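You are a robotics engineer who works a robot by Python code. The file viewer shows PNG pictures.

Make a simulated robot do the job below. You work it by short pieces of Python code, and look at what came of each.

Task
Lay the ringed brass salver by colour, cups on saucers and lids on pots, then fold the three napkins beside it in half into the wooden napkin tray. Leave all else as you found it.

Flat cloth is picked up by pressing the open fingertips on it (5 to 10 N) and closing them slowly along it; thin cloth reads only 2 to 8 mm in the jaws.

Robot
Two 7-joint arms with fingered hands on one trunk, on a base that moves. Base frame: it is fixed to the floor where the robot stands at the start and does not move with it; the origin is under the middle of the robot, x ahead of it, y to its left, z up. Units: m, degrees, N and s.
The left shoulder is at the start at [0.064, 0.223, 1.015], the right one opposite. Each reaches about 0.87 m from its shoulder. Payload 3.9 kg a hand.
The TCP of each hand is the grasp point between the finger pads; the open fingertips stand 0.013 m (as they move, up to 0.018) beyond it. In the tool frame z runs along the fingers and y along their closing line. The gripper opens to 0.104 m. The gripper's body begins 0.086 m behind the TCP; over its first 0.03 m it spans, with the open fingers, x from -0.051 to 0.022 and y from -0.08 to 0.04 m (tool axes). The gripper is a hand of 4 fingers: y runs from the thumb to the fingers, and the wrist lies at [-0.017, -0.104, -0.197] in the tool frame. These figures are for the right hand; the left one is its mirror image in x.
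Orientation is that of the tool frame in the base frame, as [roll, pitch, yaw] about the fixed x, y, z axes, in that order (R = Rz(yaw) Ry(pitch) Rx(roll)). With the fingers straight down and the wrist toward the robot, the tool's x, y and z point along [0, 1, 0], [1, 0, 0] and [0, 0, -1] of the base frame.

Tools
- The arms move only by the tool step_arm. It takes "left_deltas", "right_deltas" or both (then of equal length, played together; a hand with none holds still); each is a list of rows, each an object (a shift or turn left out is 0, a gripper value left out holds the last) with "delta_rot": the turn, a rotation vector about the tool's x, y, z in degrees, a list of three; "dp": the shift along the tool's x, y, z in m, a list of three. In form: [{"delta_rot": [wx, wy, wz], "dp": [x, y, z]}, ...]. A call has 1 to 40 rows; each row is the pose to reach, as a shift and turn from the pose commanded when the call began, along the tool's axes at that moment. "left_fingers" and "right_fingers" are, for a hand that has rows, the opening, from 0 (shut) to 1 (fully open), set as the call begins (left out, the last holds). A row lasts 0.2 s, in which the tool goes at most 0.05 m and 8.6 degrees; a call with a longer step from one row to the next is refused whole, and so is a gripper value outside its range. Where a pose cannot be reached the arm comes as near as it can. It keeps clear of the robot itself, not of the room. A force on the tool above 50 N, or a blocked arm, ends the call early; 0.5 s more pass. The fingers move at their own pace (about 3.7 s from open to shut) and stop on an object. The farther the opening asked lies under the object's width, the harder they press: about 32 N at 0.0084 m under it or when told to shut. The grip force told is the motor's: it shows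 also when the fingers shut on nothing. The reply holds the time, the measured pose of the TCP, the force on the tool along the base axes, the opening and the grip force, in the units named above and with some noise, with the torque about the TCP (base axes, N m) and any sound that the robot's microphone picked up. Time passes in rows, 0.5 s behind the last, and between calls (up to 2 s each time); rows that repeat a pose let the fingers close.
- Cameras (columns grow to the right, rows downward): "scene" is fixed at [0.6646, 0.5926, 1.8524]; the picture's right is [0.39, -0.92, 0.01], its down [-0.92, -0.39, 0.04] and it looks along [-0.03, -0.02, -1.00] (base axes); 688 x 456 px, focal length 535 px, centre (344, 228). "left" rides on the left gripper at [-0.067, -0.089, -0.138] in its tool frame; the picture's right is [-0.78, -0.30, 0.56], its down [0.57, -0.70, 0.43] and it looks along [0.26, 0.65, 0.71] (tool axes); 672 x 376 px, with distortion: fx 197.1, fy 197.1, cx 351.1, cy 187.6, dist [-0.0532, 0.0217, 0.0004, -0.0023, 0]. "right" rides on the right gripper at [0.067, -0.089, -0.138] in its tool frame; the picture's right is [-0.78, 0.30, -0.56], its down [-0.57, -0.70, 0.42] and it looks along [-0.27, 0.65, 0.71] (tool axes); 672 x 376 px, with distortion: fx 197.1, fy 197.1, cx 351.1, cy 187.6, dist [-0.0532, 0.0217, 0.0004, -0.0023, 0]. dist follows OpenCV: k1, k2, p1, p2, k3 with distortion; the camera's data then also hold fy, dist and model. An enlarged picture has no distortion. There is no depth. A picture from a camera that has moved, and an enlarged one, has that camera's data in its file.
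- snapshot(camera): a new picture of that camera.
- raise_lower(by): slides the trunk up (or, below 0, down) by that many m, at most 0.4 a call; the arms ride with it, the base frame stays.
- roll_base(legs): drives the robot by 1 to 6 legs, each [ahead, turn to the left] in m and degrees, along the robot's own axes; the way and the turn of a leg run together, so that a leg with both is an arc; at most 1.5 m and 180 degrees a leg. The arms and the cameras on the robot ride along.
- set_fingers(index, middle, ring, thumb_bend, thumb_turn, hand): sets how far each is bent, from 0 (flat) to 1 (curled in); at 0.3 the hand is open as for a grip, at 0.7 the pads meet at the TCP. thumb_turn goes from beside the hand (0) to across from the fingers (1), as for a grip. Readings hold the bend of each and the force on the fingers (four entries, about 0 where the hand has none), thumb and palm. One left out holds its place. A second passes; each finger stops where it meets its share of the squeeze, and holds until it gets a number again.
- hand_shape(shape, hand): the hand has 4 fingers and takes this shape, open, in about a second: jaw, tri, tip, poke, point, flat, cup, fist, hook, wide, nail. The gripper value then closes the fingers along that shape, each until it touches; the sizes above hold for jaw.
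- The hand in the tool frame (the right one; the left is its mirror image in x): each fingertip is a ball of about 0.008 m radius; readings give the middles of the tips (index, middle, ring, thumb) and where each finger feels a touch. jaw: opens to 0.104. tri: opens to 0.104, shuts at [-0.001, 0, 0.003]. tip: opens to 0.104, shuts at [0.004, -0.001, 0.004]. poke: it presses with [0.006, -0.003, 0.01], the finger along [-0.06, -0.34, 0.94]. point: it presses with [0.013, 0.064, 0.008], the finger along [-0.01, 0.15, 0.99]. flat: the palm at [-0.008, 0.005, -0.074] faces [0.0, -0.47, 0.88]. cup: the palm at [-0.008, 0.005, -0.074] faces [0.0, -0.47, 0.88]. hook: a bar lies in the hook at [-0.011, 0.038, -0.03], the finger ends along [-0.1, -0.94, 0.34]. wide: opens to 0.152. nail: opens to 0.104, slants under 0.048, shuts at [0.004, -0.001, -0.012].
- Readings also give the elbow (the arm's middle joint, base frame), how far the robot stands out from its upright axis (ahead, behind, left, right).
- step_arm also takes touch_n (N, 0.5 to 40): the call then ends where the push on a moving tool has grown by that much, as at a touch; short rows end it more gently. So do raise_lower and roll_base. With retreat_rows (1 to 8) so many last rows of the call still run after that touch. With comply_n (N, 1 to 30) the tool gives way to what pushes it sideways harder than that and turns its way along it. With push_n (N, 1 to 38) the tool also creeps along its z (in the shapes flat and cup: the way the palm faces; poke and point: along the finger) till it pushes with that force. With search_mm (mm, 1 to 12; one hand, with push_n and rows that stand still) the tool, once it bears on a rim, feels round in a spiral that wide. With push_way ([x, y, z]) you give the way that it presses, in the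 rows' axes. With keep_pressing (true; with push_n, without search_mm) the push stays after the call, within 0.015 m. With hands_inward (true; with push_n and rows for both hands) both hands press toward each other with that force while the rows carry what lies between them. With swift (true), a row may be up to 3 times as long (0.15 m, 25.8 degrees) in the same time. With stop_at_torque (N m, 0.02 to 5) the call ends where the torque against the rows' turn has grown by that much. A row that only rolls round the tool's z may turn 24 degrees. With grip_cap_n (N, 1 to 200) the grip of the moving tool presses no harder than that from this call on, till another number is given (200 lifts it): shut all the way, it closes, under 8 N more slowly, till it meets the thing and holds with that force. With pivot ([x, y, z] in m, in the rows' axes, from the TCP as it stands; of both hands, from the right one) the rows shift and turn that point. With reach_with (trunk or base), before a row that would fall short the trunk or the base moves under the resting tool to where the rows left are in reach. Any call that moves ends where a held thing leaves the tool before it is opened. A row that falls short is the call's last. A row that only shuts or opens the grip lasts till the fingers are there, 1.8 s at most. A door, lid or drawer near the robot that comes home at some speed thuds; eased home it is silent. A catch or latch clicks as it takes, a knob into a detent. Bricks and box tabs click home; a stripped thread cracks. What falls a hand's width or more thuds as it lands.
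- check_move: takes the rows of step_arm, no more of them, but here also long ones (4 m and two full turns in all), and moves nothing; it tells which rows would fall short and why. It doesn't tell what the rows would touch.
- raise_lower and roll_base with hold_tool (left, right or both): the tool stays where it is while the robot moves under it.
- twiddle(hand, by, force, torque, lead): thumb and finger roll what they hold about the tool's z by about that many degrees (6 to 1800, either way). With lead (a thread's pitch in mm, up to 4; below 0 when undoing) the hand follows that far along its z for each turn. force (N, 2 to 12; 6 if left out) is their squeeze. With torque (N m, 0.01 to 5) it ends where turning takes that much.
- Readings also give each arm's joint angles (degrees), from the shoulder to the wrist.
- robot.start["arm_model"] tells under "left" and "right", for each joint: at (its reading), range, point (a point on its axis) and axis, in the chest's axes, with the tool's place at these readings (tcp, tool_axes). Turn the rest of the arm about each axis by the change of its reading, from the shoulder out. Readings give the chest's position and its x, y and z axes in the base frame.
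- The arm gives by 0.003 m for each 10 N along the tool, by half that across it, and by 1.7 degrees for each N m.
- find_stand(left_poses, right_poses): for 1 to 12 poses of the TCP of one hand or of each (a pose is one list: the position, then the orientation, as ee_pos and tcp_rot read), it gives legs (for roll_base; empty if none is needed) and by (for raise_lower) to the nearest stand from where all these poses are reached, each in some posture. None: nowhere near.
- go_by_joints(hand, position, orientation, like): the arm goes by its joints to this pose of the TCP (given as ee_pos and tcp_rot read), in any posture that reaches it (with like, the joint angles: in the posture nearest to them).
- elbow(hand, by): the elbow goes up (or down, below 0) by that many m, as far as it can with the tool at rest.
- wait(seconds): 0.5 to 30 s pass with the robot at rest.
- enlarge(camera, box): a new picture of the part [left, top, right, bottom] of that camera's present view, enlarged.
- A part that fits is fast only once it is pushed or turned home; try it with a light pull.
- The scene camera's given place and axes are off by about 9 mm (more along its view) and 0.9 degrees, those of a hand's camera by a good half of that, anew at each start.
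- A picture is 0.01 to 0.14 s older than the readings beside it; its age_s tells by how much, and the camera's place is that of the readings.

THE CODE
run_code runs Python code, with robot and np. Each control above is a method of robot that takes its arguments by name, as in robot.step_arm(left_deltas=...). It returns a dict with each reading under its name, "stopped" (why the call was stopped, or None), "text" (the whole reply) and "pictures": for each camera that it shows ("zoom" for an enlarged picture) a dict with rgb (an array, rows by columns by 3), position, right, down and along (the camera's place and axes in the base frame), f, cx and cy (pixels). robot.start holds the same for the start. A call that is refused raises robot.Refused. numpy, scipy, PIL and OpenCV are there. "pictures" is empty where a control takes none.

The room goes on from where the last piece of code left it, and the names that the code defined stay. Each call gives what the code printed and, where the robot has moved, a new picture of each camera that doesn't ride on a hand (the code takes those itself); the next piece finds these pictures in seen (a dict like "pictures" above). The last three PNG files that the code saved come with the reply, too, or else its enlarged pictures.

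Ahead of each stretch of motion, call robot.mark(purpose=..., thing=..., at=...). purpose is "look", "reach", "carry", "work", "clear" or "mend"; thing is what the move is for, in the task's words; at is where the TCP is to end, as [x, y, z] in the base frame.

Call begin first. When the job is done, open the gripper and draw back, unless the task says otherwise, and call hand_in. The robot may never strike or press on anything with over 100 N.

Request:
begin()

```text
The code runs in /workdir/runs/start0.
clock: 0.0
left_ee_pos: [0.3538, 0.4896, 0.9581]
left_tcp_rot: [-179.5, -0.3, 89.8]
left_force: [0.0, 0.0, 0.0]
left_ft_torque: [0.0, 0.0, 0.0]
left_width: 0.1037
left_finger_force: 0.1
left_shape: jaw
left_bend: [0.3, 0.3, 0.3, 0.3, 0.98]
left_finger forces: [0.0, 0.0, 0.1, 0.0, 0.1, 0.0]
left_fingertips: [[-0.0112, 0.0587, 0.0029], [0.011, 0.06, 0.0043], [0.0347, 0.0595, -0.0003], [-0.0004, -0.0595, 0.0009]]
left_joint angles: [-18.6, 59.3, 60.7, 131.9, 82.2, -102.3, 11.1]
left_elbow: [0.0139, 0.4829, 0.8949]
right_ee_pos: [0.4656, 0.064, 1.088]
right_tcp_rot: [179.6, 0.0, 89.7]
right_force: [0.0, 0.0, 0.0]
right_ft_torque: [0.0, 0.0, 0.0]
right_width: 0.1037
right_finger_force: 0.1
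right_shape: jaw
right_bend: [0.3, 0.3, 0.3, 0.3, 0.98]
right_finger forces: [0.1, 0.1, 0.0, 0.1, 0.0, 0.0]
right_fingertips: [[0.0122, 0.0592, 0.0033], [-0.0113, 0.0599, 0.0044], [-0.0355, 0.0594, -0.0001], [0.0005, -0.0602, 0.0014]]
right_joint angles: [112.3, 43.0, -58.8, 90.8, -98.4, 101.9, -109.3]
right_elbow: [0.334, -0.2791, 1.1828]
trunk travel left (down, up): [-0.466, 0.474]
robot x, y, heading: [0.0004, -0.0009, 0.1]
stands out: [0.54, 0.24, 0.55, 0.35]
chest position: [0.0003, 0.0001, 1.0137]
chest axes: [[1.0, 0.0, -0.0001], [0.0, 1.0, -0.0002], [0.0001, 0.0002, 1.0]]
at 0 s; pictures: scene
```

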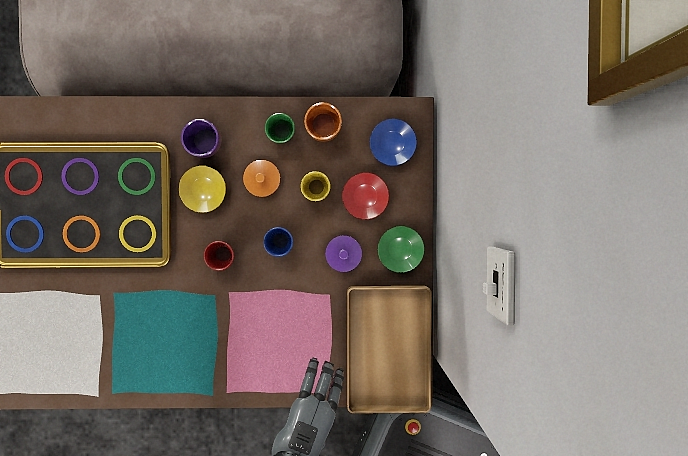

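```python
import numpy as np, cv2, pickle
from PIL import Image
print(robot.start.keys())
for k,v in robot.start.items():
    if k not in ('pictures','text'): print(k, v)
s=robot.snapshot(camera='scene')
p=s['pictures']['scene']
print({k:v for k,v in p.items() if k!='rgb'})
Image.fromarray(p['rgb']).resize((1376,912),Image.LANCZOS).save('scene.png')
for c in ['left','right']:
    q=robot.snapshot(camera=c)['pictures'][c]
    print({k:v for k,v in q.items() if k!='rgb'})
    Image.fromarray(q['rgb']).resize((1344,752),Image.LANCZOS).save(c+'.png')
```

```text
dict_keys(['stopped', 'text', 'clock', 'left_ee_pos', 'left_tcp_rot', 'left_force', 'left_ft_torque', 'left_width', 'left_finger_force', 'left_shape', 'left_bend', 'left_finger forces', 'left_fingertips', 'left_joint angles', 'left_elbow', 'right_ee_pos', 'right_tcp_rot', 'right_force', 'right_ft_torque', 'right_width', 'right_finger_force', 'right_shape', 'right_bend', 'right_finger forces', 'right_fingertips', 'right_joint angles', 'right_elbow', 'trunk travel left (down, up)', 'robot x, y, heading', 'stands out', 'chest position', 'chest axes', 'pictures', 'arm_model'])
stopped None
clock 0.0
left_ee_pos [0.3538, 0.4896, 0.9581]
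left_tcp_rot [-179.5, -0.3, 89.8]
left_force [0.0, 0.0, 0.0]
left_ft_torque [0.0, 0.0, 0.0]
left_width 0.1037
left_finger_force 0.1
left_shape jaw
left_bend [0.3, 0.3, 0.3, 0.3, 0.98]
left_finger forces [0.0, 0.0, 0.1, 0.0, 0.1, 0.0]
left_fingertips [[-0.0112, 0.0587, 0.0029], [0.011, 0.06, 0.0043], [0.0347, 0.0595, -0.0003], [-0.0004, -0.0595, 0.0009]]
left_joint angles [-18.6, 59.3, 60.7, 131.9, 82.2, -102.3, 11.1]
left_elbow [0.0139, 0.4829, 0.8949]
right_ee_pos [0.4656, 0.064, 1.088]
right_tcp_rot [179.6, 0.0, 89.7]
right_force [0.0, 0.0, 0.0]
right_ft_torque [0.0, 0.0, 0.0]
right_width 0.1037
right_finger_force 0.1
right_shape jaw
right_bend [0.3, 0.3, 0.3, 0.3, 0.98]
right_finger forces [0.1, 0.1, 0.0, 0.1, 0.0, 0.0]
right_fingertips [[0.0122, 0.0592, 0.0033], [-0.0113, 0.0599, 0.0044], [-0.0355, 0.0594, -0.0001], [0.0005, -0.0602, 0.0014]]
right_joint angles [112.3, 43.0, -58.8, 90.8, -98.4, 101.9, -109.3]
right_elbow [0.334, -0.2791, 1.1828]
trunk travel left (down, up) [-0.466, 0.474]
robot x, y, heading [0.0004, -0.0009, 0.1]
stands out [0.54, 0.24, 0.55, 0.35]
chest position [0.0003, 0.0001, 1.0137]
chest axes [[1.0, 0.0, -0.0001], [0.0, 1.0, -0.0002], [0.0001, 0.0002, 1.0]]
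arm_model {'left': {'at': [-18.6, 59.32, 60.67, 131.91, 82.21, -102.32, 11.14], 'range': [[-66.0, 170.0], [-23.0, 147.0], [-147.0, 147.0], [2.0, 144.0], [-164.0, 164.0], [-115.0, 115.0], [-172.0, 172.0]], 'point': [[0.0699, 0.1534, 0.0001], [0.0633, 0.2226, 0.0011], [0.0428, 0.2962, -0.0399], [0.0143, 0.4829, -0.1186], [0.0921, 0.4904, -0.0369], [0.2507, 0.5055, 0.1423], [0.2834, 0.5057, 0.0981]], 'axis': [[0.0, -0.9553, -0.2957], [0.9478, 0.0943, -0.3047], [0.2365, -0.8487, 0.473], [0.7215, -0.1727, -0.6705], [-0.6423, 0.1949, -0.7413], [-0.1586, -0.98, -0.1203], [-0.5956, -0.0022, 0.8033]], 'slides': [False, False, False, False, False, False, False], 'tcp': [0.3535, 0.4894, -0.0551], 'tool_axes': [[0.0035, 1.0, 0.0054], [1.0, -0.0034, -0.0078], [-0.0078, 0.0054, -1.0]]}, 'right': {'at': [112.29, 43.02, -58.78, 90.77, -98.35, 101.87, -109.29], 'range': [[-66.0, 170.0], [-23.0, 147.0], [-147.0, 147.0], [2.0, 144.0], [-164.0, 164.0], [-115.0, 115.0], [-172.0, 172.0]], 'point': [[0.0699, -0.1537, 0.0001], [0.0889, -0.2149, 0.0271], [0.1611, -0.2422, 0.0666], [0.3341, -0.2787, 0.1696], [0.3739, -0.1871, 0.2225], [0.3595, 0.0474, 0.2706], [0.3929, 0.0473, 0.2269]], 'axis': [[0.0, -0.9554, 0.2954], [0.3794, -0.2733, -0.884], [0.8328, -0.3154, 0.4549], [-0.5334, -0.2374, 0.8119], [0.1369, 0.923, 0.3597], [-0.7484, 0.3343, -0.5729], [0.607, -0.0032, -0.7947]], 'slides': [False, False, False, False, False, False, False], 'tcp': [0.4653, 0.0637, 0.0747], 'tool_axes': [[0.0052, 1.0, 0.0], [1.0, -0.0052, 0.0065], [0.0065, 0.0, -1.0]]}}
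{'position': array([0.6646, 0.5926, 1.8524]), 'right': array([ 0.3904, -0.9206,  0.0058]), 'down': array([-0.9201, -0.39  ,  0.0373]), 'along': array([-0.0321, -0.0199, -0.9993]), 'f': 534.6, 'cx': 344.0, 'cy': 228.0, 'age_s': 0.021}
{'position': array([0.266 , 0.4219, 1.0968]), 'right': array([-0.3031, -0.7722, -0.5585]), 'down': array([-0.7032,  0.5767, -0.4157]), 'along': array([ 0.6432,  0.2668, -0.7178]), 'f': 197.1, 'cx': 351.1, 'cy': 187.6, 'fy': 197.1, 'dist': array([-0.0532,  0.0217,  0.0004, -0.0023,  0.    ]), 'model': 'radial', 'age_s': 0.039}
{'position': array([0.376 , 0.1326, 1.225 ]), 'right': array([ 0.2894, -0.777 ,  0.5591]), 'down': array([-0.7014, -0.5697, -0.4285]), 'along': array([ 0.6513, -0.2682, -0.7098]), 'f': 197.1, 'cx': 351.1, 'cy': 187.6, 'fy': 197.1, 'dist': array([-0.0532,  0.0217,  0.0004, -0.0023,  0.    ]), 'model': 'radial', 'age_s': 0.048}
at 0 s; pictures: scene.png, left.png, right.png
```

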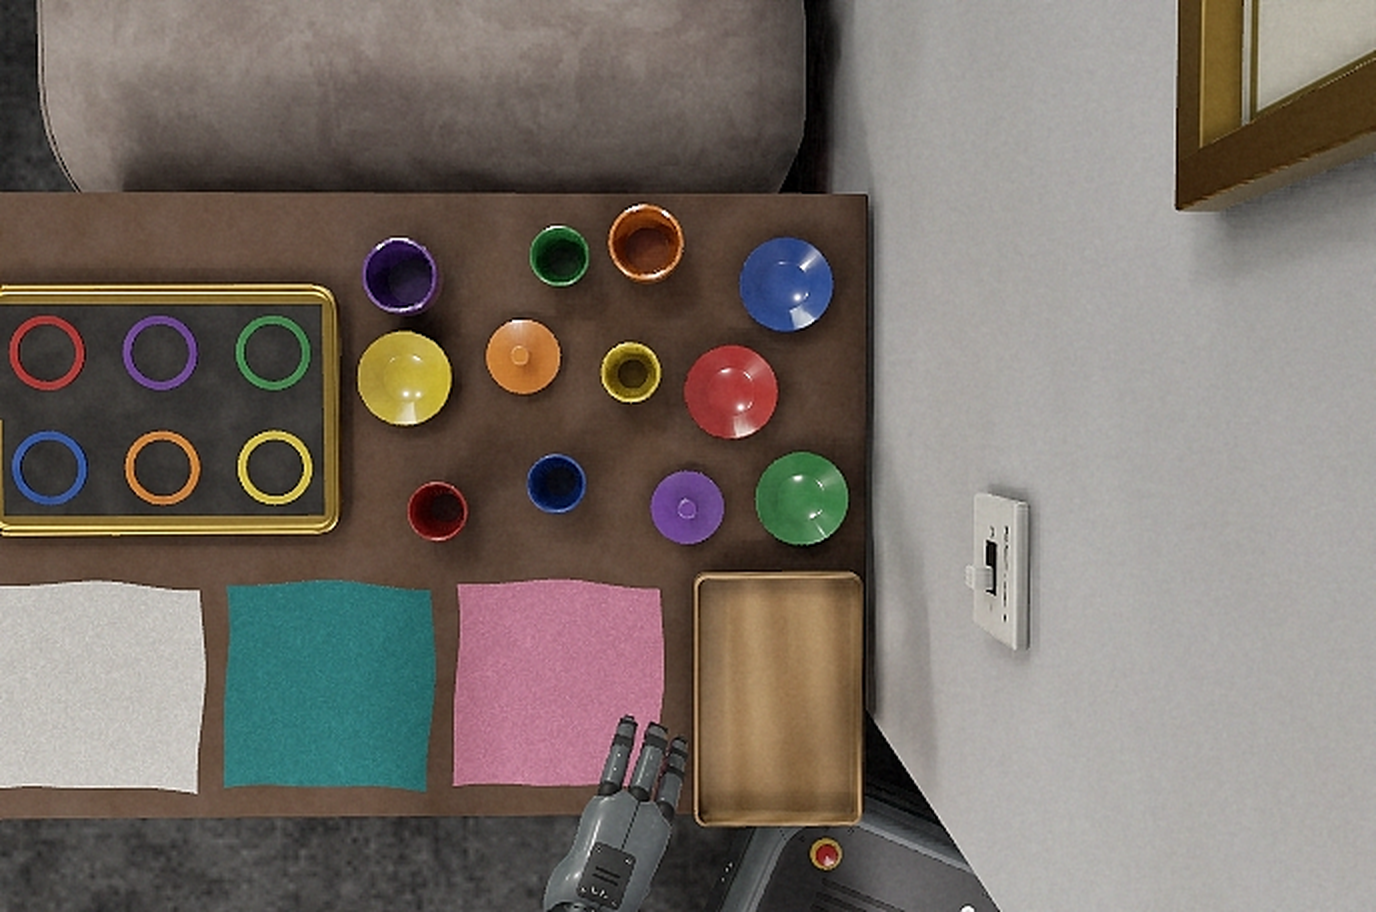

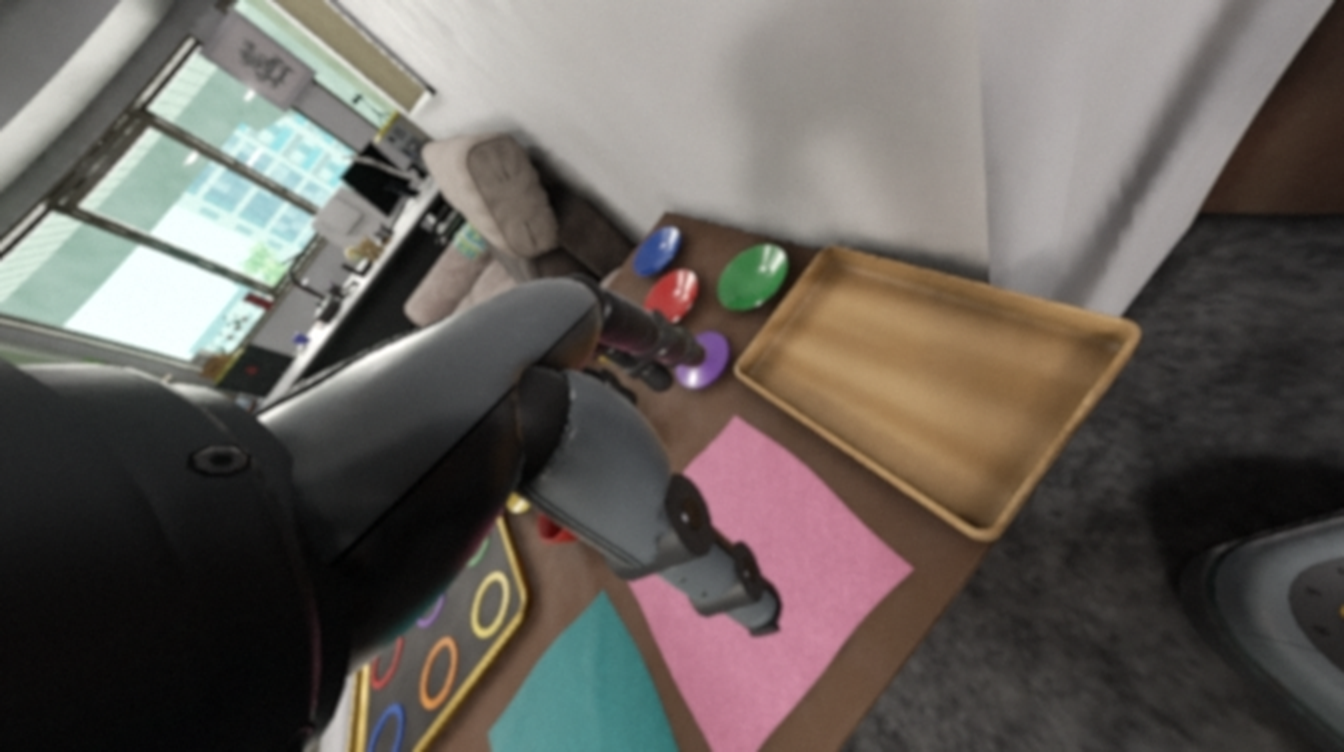

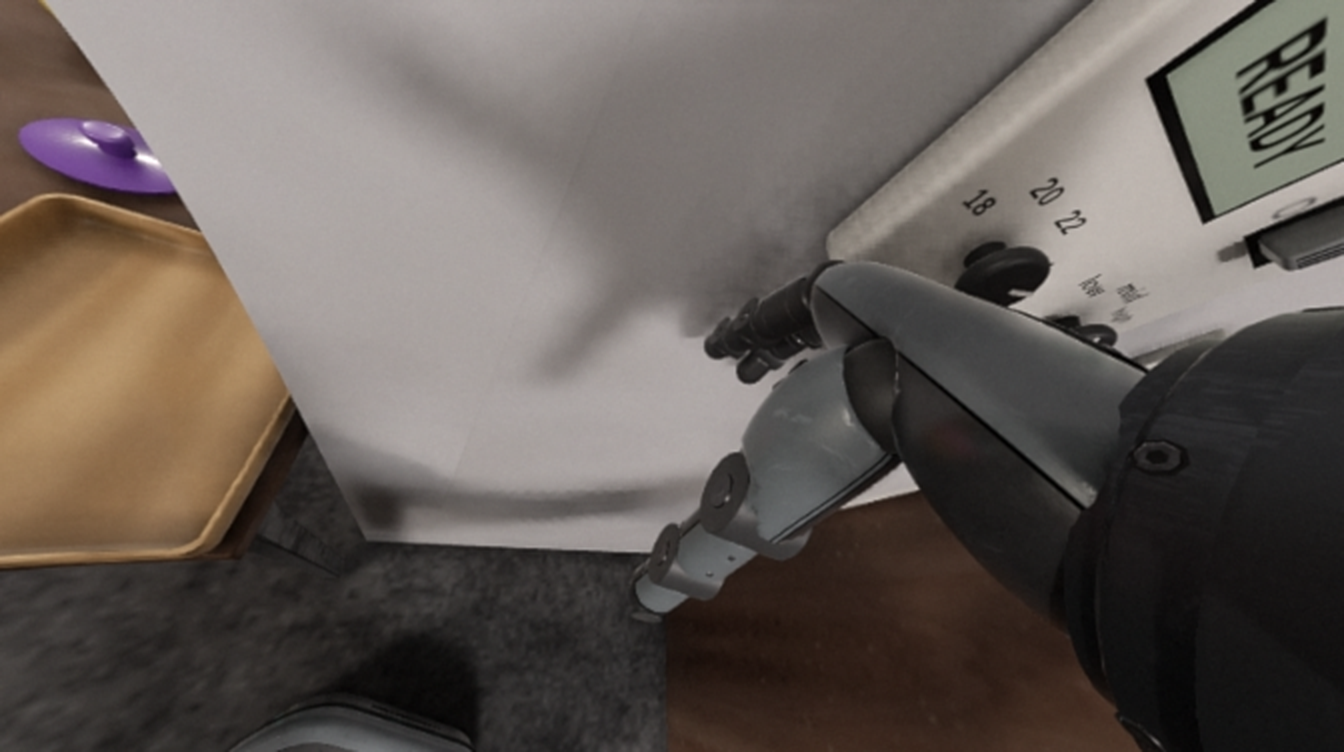

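```python
def save(p,name,scale=1):
    im=Image.fromarray(p['rgb'])
    if scale!=1: im=im.resize((int(im.width*scale),int(im.height*scale)),Image.LANCZOS)
    im.save(name)
def zoom(cam,box,name=None):
    r=robot.enlarge(camera=cam,box=box)
    p=r['pictures']['zoom']
    if name: save(p,name)
    return p
z1=zoom('scene',[170,90,310,230],'z1.png')
z2=zoom('scene',[290,90,440,290],'z2.png')
z3=zoom('scene',[0,130,240,290],'z3.png')
for z in (z1,z2,z3): print(z['rgb'].shape,{k:v for k,v in z.items() if k!='rgb'})
```

```text
(456, 688, 3) {'position': array([0.6646, 0.5926, 1.8524]), 'right': array([ 0.3904, -0.9206,  0.0058]), 'down': array([-0.9201, -0.39  ,  0.0373]), 'along': array([-0.0321, -0.0199, -0.9993]), 'f': 1741.2, 'cx': 682.7, 'cy': 449.5, 'age_s': 0.021}
(456, 688, 3) {'position': array([0.6646, 0.5926, 1.8524]), 'right': array([ 0.3904, -0.9206,  0.0058]), 'down': array([-0.9201, -0.39  ,  0.0373]), 'along': array([-0.0321, -0.0199, -0.9993]), 'f': 1218.9, 'cx': 296.1, 'cy': 314.6, 'age_s': 0.021}
(456, 688, 3) {'position': array([0.6646, 0.5926, 1.8524]), 'right': array([ 0.3904, -0.9206,  0.0058]), 'down': array([-0.9201, -0.39  ,  0.0373]), 'along': array([-0.0321, -0.0199, -0.9993]), 'f': 1523.6, 'cx': 980.4, 'cy': 279.3, 'age_s': 0.021}
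at 0 s; pictures: z1.png, z2.png, z3.png
```

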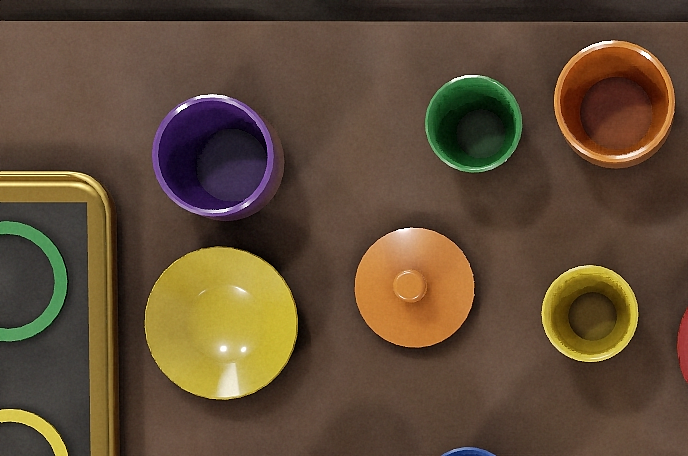

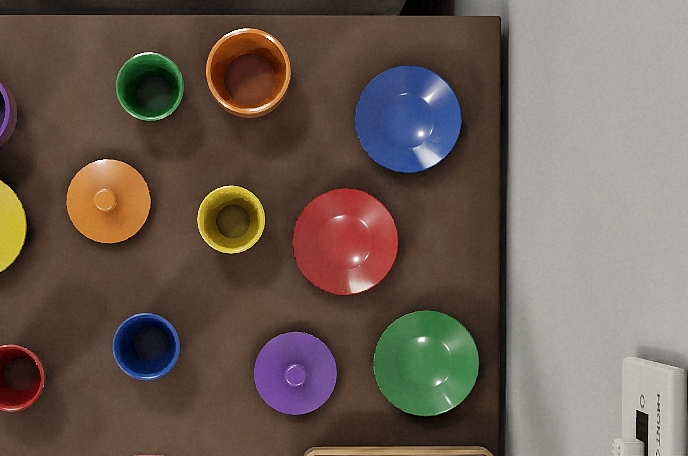

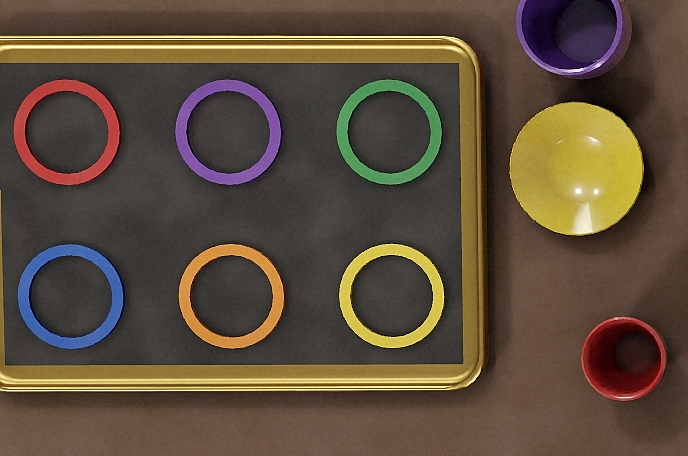

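```python
l1=zoom('left',[300,95,420,205],'z1.png')
l2=zoom('left',[340,100,590,380],'z2.png')
l3=zoom('left',[160,230,340,376],'z3.png')
for z in (l1,l2,l3): print(z['rgb'].shape,{k:v for k,v in z.items() if k!='rgb'})
```

```text
Traceback (most recent call last):
  File "code3", line 3, in <module>
    l2=zoom('left',[340,100,590,380],'z2.png')
  File "code2", line 7, in zoom
    r=robot.enlarge(camera=cam,box=box)
Refused: 380 is not a number from 0 to 376
at 0 s; pictures: z1.png
```

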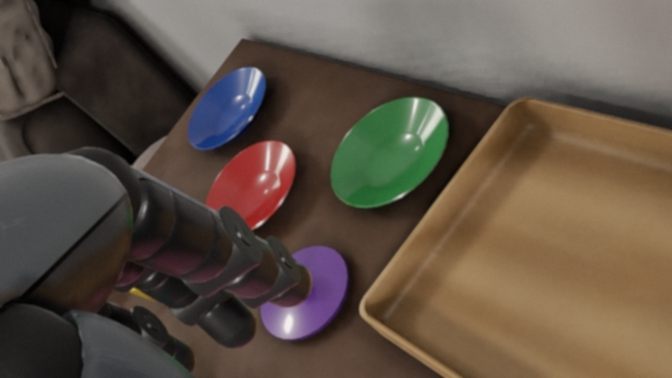

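```python
l2=zoom('left',[320,100,590,376],'z2.png')
l3=zoom('left',[160,230,340,376],'z3.png')
r1=zoom('right',[0,30,170,130],'z1.png')
for z in (l1,l2,l3,r1): print(z['rgb'].shape,{k:v for k,v in z.items() if k!='rgb'})
```

```text
(378, 672, 3) {'position': array([0.266 , 0.4219, 1.0968]), 'right': array([-0.3031, -0.7722, -0.5585]), 'down': array([-0.7032,  0.5767, -0.4157]), 'along': array([ 0.6432,  0.2668, -0.7178]), 'f': 665.0, 'cx': 304.2, 'cy': 318.4, 'age_s': 0.039}
(378, 672, 3) {'position': array([0.266 , 0.4219, 1.0968]), 'right': array([-0.3031, -0.7722, -0.5585]), 'down': array([-0.7032,  0.5767, -0.4157]), 'along': array([ 0.6432,  0.2668, -0.7178]), 'f': 260.5, 'cx': 209.0, 'cy': 119.7, 'age_s': 0.039}
(378, 672, 3) {'position': array([0.266 , 0.4219, 1.0968]), 'right': array([-0.3031, -0.7722, -0.5585]), 'down': array([-0.7032,  0.5767, -0.4157]), 'along': array([ 0.6432,  0.2668, -0.7178]), 'f': 490.6, 'cx': 593.5, 'cy': -105.9, 'age_s': 0.039}
(378, 672, 3) {'position': array([0.376 , 0.1326, 1.225 ]), 'right': array([ 0.2894, -0.777 ,  0.5591]), 'down': array([-0.7014, -0.5697, -0.4285]), 'along': array([ 0.6513, -0.2682, -0.7098]), 'f': 699.0, 'cx': 1241.8, 'cy': 574.5, 'age_s': 0.048}
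at 0 s; pictures: z2.png, z3.png, z1.png
```

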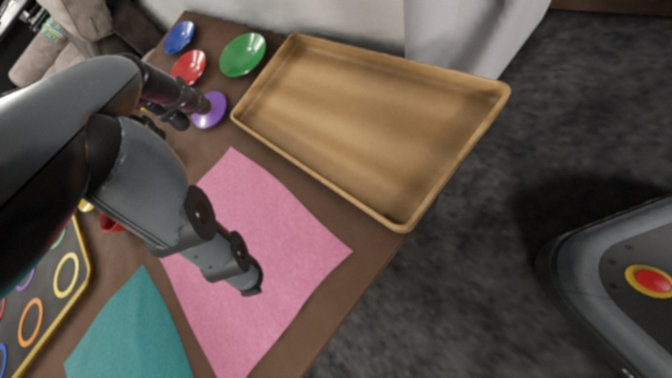

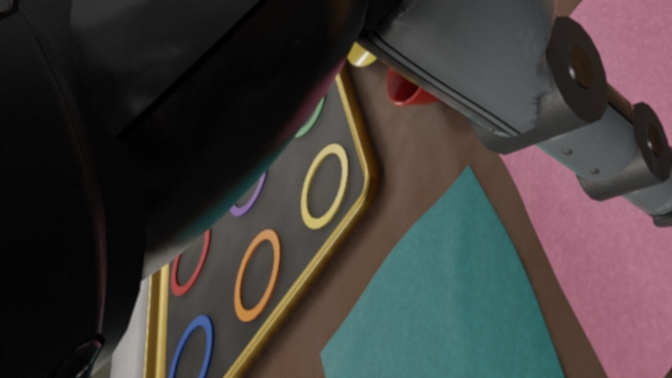

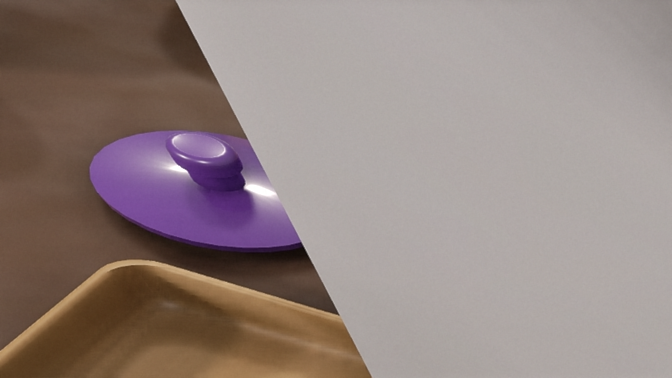

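```python
def ray(p,u,v):
    if 'dist' in p:
        K=np.array([[p['f'],0,p['cx']],[0,p.get('fy',p['f']),p['cy']],[0,0,1]])
        x,y=cv2.undistortPoints(np.array([[[u,v]]],float),K,np.array(p['dist'],float))[0,0]
    else:
        x,y=(u-p['cx'])/p['f'],(v-p['cy'])/p['f']
    d=np.array(p['right'])*x+np.array(p['down'])*y+np.array(p['along'])
    return np.array(p['position'],float),d/np.linalg.norm(d)
def onz(p,u,v,z):
    o,d=ray(p,u,v); return o+d*(z-o[2])/d[2]
def proj(p,X):
    X=np.atleast_2d(X)-np.array(p['position'])
    c=np.stack([X@p['right'],X@p['down'],X@p['along']],1)
    x,y=c[:,0]/c[:,2],c[:,1]/c[:,2]
    if 'dist' in p:
        k1,k2,p1,p2,k3=p['dist']; r2=x*x+y*y; k=1+k1*r2+k2*r2*r2+k3*r2**3
        x,y=x*k+2*p1*x*y+p2*(r2+2*x*x),y*k+p1*(r2+2*y*y)+2*p2*x*y
    return np.stack([x*p['f']+p['cx'],y*p['f']+p['cy']],1)
def tri(*obs):
    A=np.zeros((3,3));b=np.zeros(3);rs=[]
    for p,u,v in obs:
        o,d=ray(p,u,v);M=np.eye(3)-np.outer(d,d);A+=M;b+=M@o;rs.append((o,M))
    X=np.linalg.solve(A,b)
    return X,[round(float(np.linalg.norm(M@(X-o))),4) for o,M in rs]
np.set_printoptions(precision=4,suppress=True,linewidth=160)
S0=robot.snapshot(camera='scene')['pictures']['scene']
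for n,s,l in [('pinkTR',(660,589),(l2,232,147)),('tealTR',(431,590),(l3,469,165)),('tealTL',(228,587),(l3,321,354)),('corner',(867,195),(l1,243,39)),
 ('yring',(275,467),(l3,325,186)),('oring',(162.5,468),(l3,257,275)),('gsauc',(802,498),(l1,390,152)),('bsauc',(786,284),(l1,227,108)),('plid',(687,507),(l1,304,293)),
 ('trayTL',(697,576),(l2,232,117)),('trayTR',(860,575),(l2,293,35)),('trayBR',(860,823),(l2,509,86)),('trayBL',(698,824),(l2,405,232))]:
    print(n,*tri((S0,s[0]/2,s[1]/2),l))
print(tri((S0,687/2,508/2),(r1,198,146)))
```

```text
pinkTR [0.4939 0.5378 0.7527] [0.0064, 0.0064]
tealTR [0.4032 0.7572 0.7557] [0.0052, 0.0052]
tealTL [0.3266 0.9502 0.7592] [0.005, 0.005]
corner [0.9489 0.4978 0.7477] [0.0084, 0.0084]
yring [0.4602 0.95   0.7632] [0.0057, 0.0057]
oring [0.4157 1.0538 0.7661] [0.0056, 0.0056]
gsauc [0.6367 0.4402 0.769 ] [0.0075, 0.0075]
bsauc [0.8303 0.5395 0.7684] [0.0085, 0.0085]
plid [0.5835 0.5451 0.7618] [0.0067, 0.0067]
trayTL [0.5242 0.5089 0.7781] [0.0069, 0.0069]
trayTR [0.587  0.3578 0.7792] [0.0064, 0.0064]
trayBR [0.3564 0.2642 0.7931] [0.004, 0.004]
trayBL [0.2914 0.4111 0.7825] [0.0051, 0.0051]
(array([0.5878, 0.5496, 0.7975]), [0.0056, 0.0056])
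at 0 s; pictures: none, as the robot has not moved
```

```python
L0=robot.snapshot(camera='left')['pictures']['left']; R0=robot.snapshot(camera='right')['pictures']['right']
a=onz(S0,0,96.5,0.755); b=onz(S0,433,97.5,0.755); print(np.degrees(np.arctan2(*(b-a)[[1,0]]))+90)
TH=np.radians(23.0)
U=np.array([np.sin(TH),-np.cos(TH),0]);V=np.array([np.cos(TH),np.sin(TH),0]);Z=np.array([0,0,1.])
def uv(X): X=np.array(X); return np.array([X@U,X@V,X[2]])
def xyz(u,v,z): return U*u+V*v+Z*z
for n,px in dict(tabTR=(867,195),tabTL=(0,193),tabBL=(0,817),tabB=(560,816),salvTR=(338,287),salvBR=(338,533)).items(): print(n,uv(onz(S0,px[0]/2,px[1]/2,0.755)))
print('right cam floor')
for px in [(365,540),(640,553),(810,510),(915,490),(668,620),(668,750),(345,577),(330,692),(475,750),(235,750)]: print(px,uv(onz(R0,px[0]/2,px[1]/2,0)))
print('left cam floor')
for px in [(1128,312),(1200,212),(1344,212)]: print(px,uv(onz(L0,px[0]/2,px[1]/2,0)))
def plane(p,a,b):
    o,d1=ray(p,*a);_,d2=ray(p,*b);n=np.cross(d1,d2);n/=np.linalg.norm(n);return n,n@o
P=[plane(S0,(875/2,712/2),(500,456)),plane(L0,(988/2,140),(491,0)),plane(R0,(45/2,0),(365/2,270))]
print(P)
A=np.array([p[0][:2] for p in P]);bb=np.array([p[1]-p[0][2]*1.0 for p in P]);e=np.linalg.lstsq(A,bb,rcond=None)[0];print('edge',uv([*e,1]))
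X,res=tri((S0,413,427),(l2,650,282));print('estop',X,uv(X),res)
for px in [(705,912),(750,830),(900,825),(965,850)]: print(px,onz(S0,px[0]/2,px[1]/2,X[2]-0.02))
for px in [(535,255),(555,235),(672,195),(545,290),(630,377)]: print(px,onz(l2,*px,X[2]-0.04))
print('hands',uv(robot.start['left_ee_pos']),uv(robot.start['right_ee_pos']))
```

```text
22.917400149568763
tabTR [-0.097   1.0683  0.755 ]
tabTL [-0.977   1.0696  0.755 ]
tabBL [-0.9925  0.4284  0.755 ]
tabB [-0.4126  0.4279  0.755 ]
salvTR [-0.6361  0.9749  0.755 ]
salvBR [-0.6393  0.7233  0.755 ]
right cam floor
(365, 540) [-0.0789  0.5349  0.    ]
(640, 553) [0.6212 0.5275 0.    ]
(810, 510) [1.4487 0.7192 0.    ]
(915, 490) [2.418  0.8994 0.    ]
(668, 620) [0.7237 0.3379 0.    ]
(668, 750) [0.726  0.0313 0.    ]
(345, 577) [-0.0902  0.459   0.    ]
(330, 692) [-0.0448  0.2572  0.    ]
(475, 750) [0.2408 0.1184 0.    ]
(235, 750) [-0.1399  0.2001  0.    ]
left cam floor
(1128, 312) [0.4089 0.5069 0.    ]
(1200, 212) [0.6863 0.512  0.    ]
(1344, 212) [0.6941 0.3578 0.    ]
[(array([-0.8192,  0.5735, -0.0065]), np.float64(-0.21670964316758962)), (array([-0.6219, -0.783 , -0.012 ]), np.float64(-0.5089899876149606)), (array([-0.8686,  0.4955, -0.0004]), np.float64(-0.2613614102896134))]
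edge [-0.076   0.5247  1.    ]
estop [0.1299 0.1216 0.2354] [-0.0612  0.1671  0.2354] [0.0049, 0.0049]
(705, 912) [-0.0318  0.2582  0.2154]
(750, 830) [0.1145 0.2444 0.2154]
(900, 825) [0.2123 0.0326 0.2154]
(965, 850) [ 0.2154 -0.0763  0.2154]
(535, 255) [0.21   0.201  0.1954]
(555, 235) [0.2273 0.1457 0.1954]
(672, 195) [ 0.2174 -0.0404  0.1954]
(545, 290) [0.1566 0.2362 0.1954]
(630, 377) [0.0258 0.2392 0.1954]
hands [-0.3124  0.517   0.9581] [0.123  0.4536 1.088 ]
at 0 s; pictures: none, as the robot has not moved
```

```python
from scipy.spatial.transform import Rotation as Rot
from scipy.optimize import least_squares
AM=robot.start['arm_model']
def fk(h,q):
    m=AM[h];R=np.eye(3);t=np.zeros(3);pts=[]
    for i in range(7):
        a=np.array(m['axis'][i]);a/=np.linalg.norm(a);p=np.array(m['point'][i])
        pts.append(R@p+t)
        Ri=cv2.Rodrigues(a*np.radians(q[i]-m['at'][i]))[0]
        t=R@(p-Ri@p)+t;R=R@Ri
    return R@np.array(m['tcp'])+t,R@np.array(m['tool_axes']).T,np.array(pts)
for h in ('left','right'):
    print(fk(h,AM[h]['at'])[1]); print(fk(h,[0,0,0,0,0,0,0]))
# rough object list (scene px in 2x picture, rim height above table)
ZT=0.755
obj2=dict(ppot=(400,275,.07),gcup=(559,256,.06),opot=(646,242,.07),bsau=(786,284,.015),ysau=(405,378,.015),olid=(523,356,.01),ycup=(631,372,.06),rsau=(731,392,.015),rcup=(437,511,.06),bcup=(556,483,.06),plid=(687,507,.01),gsau=(802,498,.015),
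 rring=(47,352,.008),pring=(160,352,.008),gring=(273,352,.008),bring=(49,468,.008),oring=(162,468,.008),yring=(275,467,.008))
O={k:uv(onz(S0,a/2,b/2,ZT+h)) for k,(a,b,h) in obj2.items()}
for k in O: print(k,O[k])
for n,px in dict(w=(198,590),w2=(198,793),t=(228,587),t2=(426,791),p=(458,584),p2=(660,589),p3=(454,786)).items(): print(n,uv(onz(S0,px[0]/2,px[1]/2,0.755)))
for px in [(695,572),(863,572),(863,826),(695,826)]: print('tray',uv(onz(S0,px[0]/2,px[1]/2,0.78)))
o,d1=ray(S0,875/2,712/2);_,d2=ray(S0,500,456)
for v in (0.51,0.525,0.54):
    for d in (d1,d2): print(v,uv(o+d*(v-o@V)/(d@V)))
```

```text
[[ 0.0035  1.     -0.0078]
 [ 1.     -0.0034  0.0054]
 [ 0.0054 -0.0078 -1.    ]]
(array([ 0.035 ,  0.2678, -0.8496]), array([[-0.    ,  0.7987, -0.6019],
       [ 1.    ,  0.0002,  0.0001],
       [ 0.0002, -0.6018, -0.7987]]), array([[ 0.0699,  0.1534,  0.0001],
       [ 0.0699,  0.2229,  0.0001],
       [ 0.0699,  0.223 , -0.0866],
       [ 0.0997,  0.223 , -0.2891],
       [ 0.0699,  0.223 , -0.3981],
       [ 0.0699,  0.2846, -0.6299],
       [ 0.0698,  0.2846, -0.6849]]))
[[ 0.0052  1.      0.0065]
 [ 1.     -0.0052  0.    ]
 [ 0.      0.0065 -1.    ]]
(array([ 0.0349, -0.2678, -0.8497]), array([[-0.0001,  0.7987, -0.6017],
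       [ 1.    ,  0.0003,  0.0003],
       [ 0.0004, -0.6018, -0.7987]]), array([[ 0.0699, -0.1537,  0.0001],
       [ 0.0698, -0.2232,  0.0001],
       [ 0.0699, -0.2232, -0.0866],
       [ 0.0997, -0.2232, -0.289 ],
       [ 0.0699, -0.2231, -0.398 ],
       [ 0.0699, -0.2847, -0.6298],
       [ 0.0698, -0.2847, -0.6848]]))
ppot [-0.5546  0.9779  0.825 ]
gcup [-0.4041  0.9975  0.815 ]
opot [-0.3199  1.0093  0.825 ]
bsau [-0.1808  0.9763  0.77  ]
ysau [-0.565   0.8818  0.77  ]
olid [-0.4467  0.9042  0.765 ]
ycup [-0.335  0.886  0.815]
rsau [-0.2361  0.8676  0.77  ]
rcup [-0.5237  0.7512  0.815 ]
bcup [-0.408   0.7784  0.815 ]
plid [-0.2806  0.7507  0.765 ]
gsau [-0.1638  0.7602  0.77  ]
rring [-0.9284  0.9084  0.763 ]
pring [-0.8144  0.9084  0.763 ]
gring [-0.7001  0.9084  0.763 ]
bring [-0.9291  0.7908  0.763 ]
oring [-0.8145  0.7907  0.763 ]
yring [-0.6998  0.7917  0.763 ]
w [-0.7838  0.6646  0.755 ]
w2 [-0.7875  0.453   0.755 ]
t [-0.753   0.6677  0.755 ]
t2 [-0.5515  0.4546  0.755 ]
p [-0.5165  0.6705  0.755 ]
p2 [-0.3084  0.665   0.755 ]
p3 [-0.5224  0.4598  0.755 ]
tray [-0.2726  0.6863  0.78  ]
tray [-0.1031  0.6861  0.78  ]
tray [-0.1016  0.4263  0.78  ]
tray [-0.2726  0.4267  0.78  ]
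0.51 [-0.0683  0.51    0.6604]
0.51 [-0.072   0.51    1.1466]
0.525 [-0.0781  0.525   0.7141]
0.525 [-0.0817  0.525   1.1784]
0.54 [-0.0879  0.54    0.7677]
0.54 [-0.0913  0.54    1.2102]
at 0 s; pictures: none, as the robot has not moved
```

```python
def Rz(d): return Rot.from_euler('z',d,degrees=True).as_matrix()
RD=np.array([[0,1,0],[1,0,0],[0,0,-1.]])
def Rtool(yaw,pitch=0,roll=0):
    # yaw: tool y measured from table V, to the left positive; pitch>0: fingers point forward (+tool y); roll about tool y
    return Rz(23+yaw)@RD@Rot.from_euler('x',-pitch,degrees=True).as_matrix()@Rot.from_euler('y',roll,degrees=True).as_matrix()
def fkj(h,q):
    m=AM[h];R=np.eye(3);t=np.zeros(3);pts=[];ax=[]
    for i in range(7):
        a=AX[h][i];p=PT[h][i]
        pts.append(R@p+t);ax.append(R@a)
        Ri=cv2.Rodrigues(a*np.radians(q[i]-m['at'][i]))[0]
        t=R@(p-Ri@p)+t;R=R@Ri
    P=R@np.array(m['tcp'])+t;pts=np.array(pts);ax=np.array(ax)
    return P,R@np.array(m['tool_axes']).T,pts,np.vstack([np.cross(ax,P-pts).T,ax.T])
AX={h:np.array(AM[h]['axis'])/np.linalg.norm(AM[h]['axis'],axis=1)[:,None] for h in AM};PT={h:np.array(AM[h]['point']) for h in AM}
def ik(h,P,R,q0,it=60):
    rg=np.array(AM[h]['range']);q=np.array(q0,float)
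    for k in range(it):
        p,r,pts,J=fkj(h,q)
        e=np.r_[P-p,0.3*Rot.from_matrix(R@r.T).as_rotvec()];J=J.copy();J[3:]*=0.3
        lo=np.clip(25-(q-rg[:,0]),0,None);hi=np.clip(25-(rg[:,1]-q),0,None)
        g=np.radians(lo-hi)*0.3*(k<it-15)
        Jp=J.T@np.linalg.inv(J@J.T+1e-3*np.eye(6))
        dq=Jp@e+(np.eye(7)-Jp@J)@g
        dq*=min(1,0.3/max(1e-9,abs(dq).max()))
        q=np.clip(q+np.degrees(dq),rg[:,0],rg[:,1])
    p,r,pts,J=fkj(h,q)
    return q,np.linalg.norm(np.r_[P-p,0.3*Rot.from_matrix(R@r.T).as_rotvec()]),pts
def test(h,stand,tz,u,v,z,yaw,q0=None,pitch=0,roll=0):
    cu,cv,hd=stand;Rb=Rz(23+hd);c=xyz(cu,cv,1.0137+tz)
    q,e,pts=ik(h,Rb.T@(xyz(u,v,z)-c),Rb.T@Rtool(yaw,pitch,roll),q0 if q0 is not None else ([40,50,-20,70,-80,70,-60] if h=='right' else [40,50,20,70,80,-70,60]))
    return q,e,uv(Rb@pts[3]+c)
for stand,tz in [((-0.62,0.22,35),0.08),((-0.66,0.24,25),0.08),((-0.72,0.27,0),0.08)]:
    print(stand,tz)
    for k,yaw in [('bsau',-15),('gsau',-15),('opot',-10),('ppot',0),('rring',35),('rring',10),('bring',35),('yring',10),('rcup',0)]:
        q,e,el=test('right',stand,tz,O[k][0],O[k][1],O[k][2],yaw)
        print('  ',k,yaw,q.round(0),round(e,4),el.round(2))
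```

```text
(-0.62, 0.22, 35) 0.08
   bsau -15 [ -25.   82.    9.   54.  -90.   38. -172.] 0.0089 [-0.22  0.54  1.06]
   gsau -15 [ -63.   44.   51.   98. -111.   46. -172.] 0.0034 [-0.2   0.32  1.02]
   opot -10 [  -9.   98.  -12.   67.  -90.   39. -154.] 0.0 [-0.25  0.58  1.12]
   ppot 0 [  28.   87.  -33.   86. -119.   57. -129.] 0.0 [-0.3   0.64  1.09]
   rring 35 [  63.   38.  -57.   54. -127.   52. -147.] 0.0 [-0.55  0.69  1.02]
   rring 10 [  69.   34.  -64.   52. -136.   64. -116.] 0.0 [-0.58  0.69  1.04]
   bring 35 [  59.   43.  -59.   82. -138.   64. -125.] 0.0 [-0.52  0.69  1.01]
   yring 10 [  35.   76.  -47.  116. -140.   72. -101.] 0.0 [-0.33  0.66  1.05]
   rcup 0 [   9.  128.  -33.  136. -125.   44.  -80.] 0.0 [-0.29  0.55  1.26]
(-0.66, 0.24, 25) 0.08
   bsau -15 [  -1.   83.  -11.   51.  -90.   39. -172.] 0.0293 [-0.24  0.54  1.05]
   gsau -15 [ -60.   57.   44.   95. -106.   41. -172.] 0.0064 [-0.2   0.32  1.05]
   opot -10 [  18.   90.  -29.   66.  -99.   45. -157.] 0.0 [-0.26  0.58  1.09]
   ppot 0 [  39.   78.  -39.   86. -122.   60. -133.] 0.0 [-0.3   0.63  1.07]
   rring 35 [  67.   30.  -62.   55. -126.   51. -148.] 0.0 [-0.55  0.69  1.02]
   rring 10 [  72.   26.  -66.   53. -137.   64. -117.] 0.0 [-0.58  0.68  1.04]
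   bring 35 [  62.   36.  -62.   83. -138.   64. -127.] 0.0 [-0.52  0.69  1.01]
   yring 10 [  42.   70.  -53.  117. -141.   72. -105.] 0.0 [-0.33  0.64  1.04]
   rcup 0 [  -8.  123.  -11.  134. -124.   45.  -87.] 0.0 [-0.28  0.53  1.24]
(-0.72, 0.27, 0) 0.08
   bsau -15 [  52.   60.  -51.   30.  -91.   41. -172.] 0.0972 [-0.29  0.55  1.03]
   gsau -15 [ -17.   92.   -6.   84.  -90.   31. -172.] 0.0081 [-0.21  0.34  1.09]
   opot -10 [  61.   61.  -58.   48. -102.   48. -169.] 0.0 [-0.3   0.56  1.06]
   ppot 0 [  61.   49.  -52.   71. -126.   61. -145.] 0.0 [-0.34  0.59  1.04]
   rring 35 [  80.    1.  -74.   33. -109.   43. -163.] 0.0 [-0.59  0.63  1.04]
   rring 10 [  81.   -5.  -69.   32. -133.   56. -129.] 0.0 [-0.62  0.62  1.04]
   bring 35 [  69.   12.  -67.   73. -137.   60. -138.] 0.0 [-0.52  0.63  1.  ]
   yring 10 [  58.   48.  -65.  107. -141.   69. -115.] 0.0 [-0.34  0.59  1.02]
   rcup 0 [  30.   78.  -35.  126. -131.   67. -123.] 0.0 [-0.23  0.45  1.05]
at 0 s; pictures: none, as the robot has not moved
```

```python
for h in ('left','right'):
    print(h,fkj(h,[0]*7)[3][3:].T.round(2).tolist())
for stand,tz in [((-0.60,0.22,30),0.08),((-0.60,0.24,15),0.08),((-0.66,0.27,10),0.08)]:
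    print(stand,tz)
    for k,yaw in [('bsau',-20),('gsau',-10),('opot',-10),('ppot',0),('rring',35),('rring',10),('bring',35),('yring',10),('rcup',0)]:
        q,e,el=test('right',stand,tz,O[k][0],O[k][1],O[k][2],yaw,q0=[40,50,-20,70,50,-70,30])
        print('  ',k,yaw,q.round(0),round(e,4),el.round(2))
```

```text
left [[0.0, -0.96, -0.3], [1.0, -0.0, 0.0], [-0.0, -0.0, 1.0], [0.0, -1.0, -0.0], [0.0, -0.0, 1.0], [0.0, -1.0, -0.0], [-0.0, -0.0, 1.0]]
right [[0.0, -0.96, 0.3], [-1.0, -0.0, -0.0], [0.0, 0.0, -1.0], [-0.0, -1.0, -0.0], [0.0, 0.0, -1.0], [0.0, -1.0, -0.0], [0.0, 0.0, -1.0]]
(-0.6, 0.22, 30) 0.08
   bsau -20 [-10.  68.   8.  79.  45. -54.  42.] 0.0 [-0.2   0.52  0.99]
   gsau -10 [-42.  31.  43. 119.  42. -64.  16.] 0.0 [-0.22  0.31  0.91]
   opot -10 [  4.  69.  -1.  87.  44. -64.  44.] 0.0 [-0.23  0.57  0.99]
   ppot 0 [ 24.  56. -20.  97.  30. -77.  56.] 0.0 [-0.31  0.61  0.95]
   rring 35 [ 58.  17. -48.  55.  29. -58.  41.] 0.0 [-0.57  0.64  0.96]
   rring 10 [ 61.  10. -50.  46.  19. -68.  68.] 0.0 [-0.6   0.62  0.97]
   bring 35 [ 46.  20. -52.  83.  19. -72.  55.] 0.0 [-0.52  0.62  0.92]
   yring 10 [ 18.  43. -39. 118.  10. -87.  71.] 0.0 [-0.34  0.58  0.89]
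   rcup 0 [-16.  50.  -8. 143.  13. -90.  64.] 0.0 [-0.23  0.46  0.91]
(-0.6, 0.24, 15) 0.08
   bsau -20 [ 17.  60. -13.  77.  38. -59.  42.] 0.0 [-0.19  0.52  0.96]
   gsau -10 [-39.  58.  22. 120.  41. -54.  36.] 0.0 [-0.14  0.3   0.98]
   opot -10 [ 30.  56. -21.  82.  37. -69.  42.] 0.0 [-0.23  0.57  0.97]
   ppot 0 [ 42.  39. -36.  88.  26. -78.  53.] 0.0 [-0.32  0.61  0.95]
   rring 35 [ 83.  -9. -93.  20.  77. -39.  38.] 0.004 [-0.61  0.58  1.04]
   rring 10 [  88.  -13. -117.   21.   87.  -47.   73.] 0.0137 [-0.62  0.57  1.04]
   bring 35 [ 58.   2. -61.  67.  22. -67.  54.] 0.0 [-0.53  0.6   0.95]
   yring 10 [ 32.  29. -52. 108.   9. -87.  68.] 0.0 [-0.35  0.56  0.88]
   rcup 0 [  8.  46. -30. 137.  11. -94.  64.] 0.0 [-0.23  0.48  0.89]
(-0.66, 0.27, 10) 0.08
   bsau -20 [ 19.  60. -13.  74.  42. -57.  35.] 0.0 [-0.23  0.52  0.97]
   gsau -10 [-38.  59.  24. 116.  49. -52.  26.] 0.0 [-0.19  0.3   0.99]
   opot -10 [ 29.  56. -20.  83.  40. -67.  37.] 0.0 [-0.26  0.56  0.97]
   ppot 0 [ 38.  41. -34.  94.  28. -78.  51.] 0.0 [-0.33  0.6   0.94]
   rring 35 [ 64.   1. -60.  53.  33. -56.  41.] 0.0 [-0.57  0.63  0.97]
   rring 10 [ 70.  -3. -70.  47.  31. -65.  72.] 0.0 [-0.6   0.63  0.99]
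   bring 35 [ 51.   6. -63.  82.  19. -72.  53.] 0.0 [-0.53  0.61  0.92]
   yring 10 [ 27.  32. -52. 117.   8. -87.  65.] 0.0 [-0.36  0.55  0.88]
   rcup 0 [ -1.  44. -25. 141.  10. -91.  54.] 0.0 [-0.27  0.43  0.88]
at 0 s; pictures: none, as the robot has not moved
```

```python
def show(r,hs=('left','right')):
    print('stopped',r['stopped'],'t',r['clock'],'base',r.get('robot x, y, heading'),'chest',r.get('chest position'))
    for h in hs:
        print(h,'uvz',uv(r[h+'_ee_pos']),'rot',r[h+'_tcp_rot'],'F',r[h+'_force'],'w',r[h+'_width'],'grip',r[h+'_finger_force'],'ff',r[h+'_finger forces'],'\n   q',r[h+'_joint angles'],'elbow',uv(r[h+'_elbow']).round(2))
def snaps(*cs,scale=2):
    out=[]
    for c in cs:
        p=robot.snapshot(camera=c)['pictures'][c];save(p,c+'.png',scale);out.append(p)
    return out if len(out)>1 else out[0]
robot.mark(purpose='reach',thing='purple pot',at=xyz(*O['ppot']).tolist())
r=robot.roll_base(legs=[[-0.15,0]]);show(r)
if not r['stopped']:
    r=robot.raise_lower(by=0.12);print(r['stopped'])
    r=robot.roll_base(legs=[[0,45]]);show(r);print(r['text'])
L1,R1=snaps('left','right')
```

```text
stopped None t 1.7 base [-0.1517, 0.0018, 0.4] chest [-0.1504, 0.0001, 1.0137]
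left uvz [-0.3714  0.3785  0.9586] rot [-179.6, -0.3, 89.8] F [-0.4, 0.1, -0.1] w 0.1037 grip 0.0 ff [0.0, 0.1, 0.0, 0.0, 0.0, 0.1] 
   q [-18.6, 59.3, 60.7, 131.9, 82.2, -102.3, 11.1] elbow [-0.5   0.06  0.89]
right uvz [0.0641 0.3148 1.0889] rot [179.6, 0.0, 89.7] F [-0.3, -0.1, 0.0] w 0.1037 grip 0.1 ff [0.0, 0.0, 0.0, 0.0, 0.0, 0.0] 
   q [112.3, 43.0, -58.8, 90.8, -98.3, 101.9, -109.3] elbow [0.33 0.06 1.18]
None
stopped None t 6.3 base [-0.1477, 0.0006, 43.5] chest [-0.1488, 0.0001, 1.1333]
left uvz [-0.6412  0.0204  1.078 ] rot [-179.5, -0.3, 133.5] F [0.2, 0.1, 0.0] w 0.1037 grip 0.2 ff [0.1, 0.1, 0.0, 0.1, 0.0, 0.1] 
   q [-18.5, 59.3, 60.7, 131.9, 82.2, -102.4, 11.1] elbow [-0.52 -0.29  1.01]
right uvz [-0.2821  0.2757  1.2084] rot [179.7, 0.0, 133.4] F [0.1, -0.1, -0.2] w 0.1037 grip 0.1 ff [0.0, 0.1, 0.0, 0.0, 0.0, 0.0] 
   q [112.5, 43.1, -58.9, 90.7, -98.2, 101.8, -109.3] elbow [0.08 0.27 1.3 ]
clock: 6.3
left_ee_pos: [-0.2318, 0.5982, 1.078]
left_tcp_rot: [-179.5, -0.3, 133.5]
left_force: [0.2, 0.1, 0.0]
left_ft_torque: [-0.04, 0.01, 0.01]
left_width: 0.1037
left_finger_force: 0.2
left_shape: jaw
left_bend: [0.3, 0.3, 0.3, 0.3, 0.98]
left_finger forces: [0.1, 0.1, 0.0, 0.1, 0.0, 0.1]
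left_fingertips: [[-0.0112, 0.0587, 0.0029], [0.011, 0.06, 0.0043], [0.0347, 0.0595, -0.0003], [-0.0004, -0.0595, 0.0009]]
left_joint angles: [-18.5, 59.3, 60.7, 131.9, 82.2, -102.4, 11.1]
left_elbow: [-0.4723, 0.359, 1.0139]
right_ee_pos: [0.1436, 0.3674, 1.2084]
right_tcp_rot: [179.7, 0.0, 133.4]
right_force: [0.1, -0.1, -0.2]
right_ft_torque: [0.02, 0.01, -0.01]
right_width: 0.1037
right_finger_force: 0.1
right_shape: jaw
right_bend: [0.3, 0.3, 0.3, 0.3, 0.98]
right_finger forces: [0.0, 0.1, 0.0, 0.0, 0.0, 0.0]
right_fingertips: [[0.0122, 0.0592, 0.0033], [-0.0113, 0.0599, 0.0044], [-0.0349, 0.0597, -0.0001], [0.0005, -0.0602, 0.0014]]
right_joint angles: [112.5, 43.1, -58.9, 90.7, -98.2, 101.8, -109.3]
right_elbow: [0.2838, 0.029, 1.3041]
trunk travel left (down, up): [-0.586, 0.354]
robot x, y, heading: [-0.1477, 0.0006, 43.5]
stands out: [0.54, 0.24, 0.55, 0.35]
chest position: [-0.1488, 0.0001, 1.1333]
chest axes: [[0.723, 0.6909, -0.0003], [-0.6909, 0.723, 0.0003], [0.0004, 0.0, 1.0]]
at 6 s; pictures: scene, left.png, right.png
```

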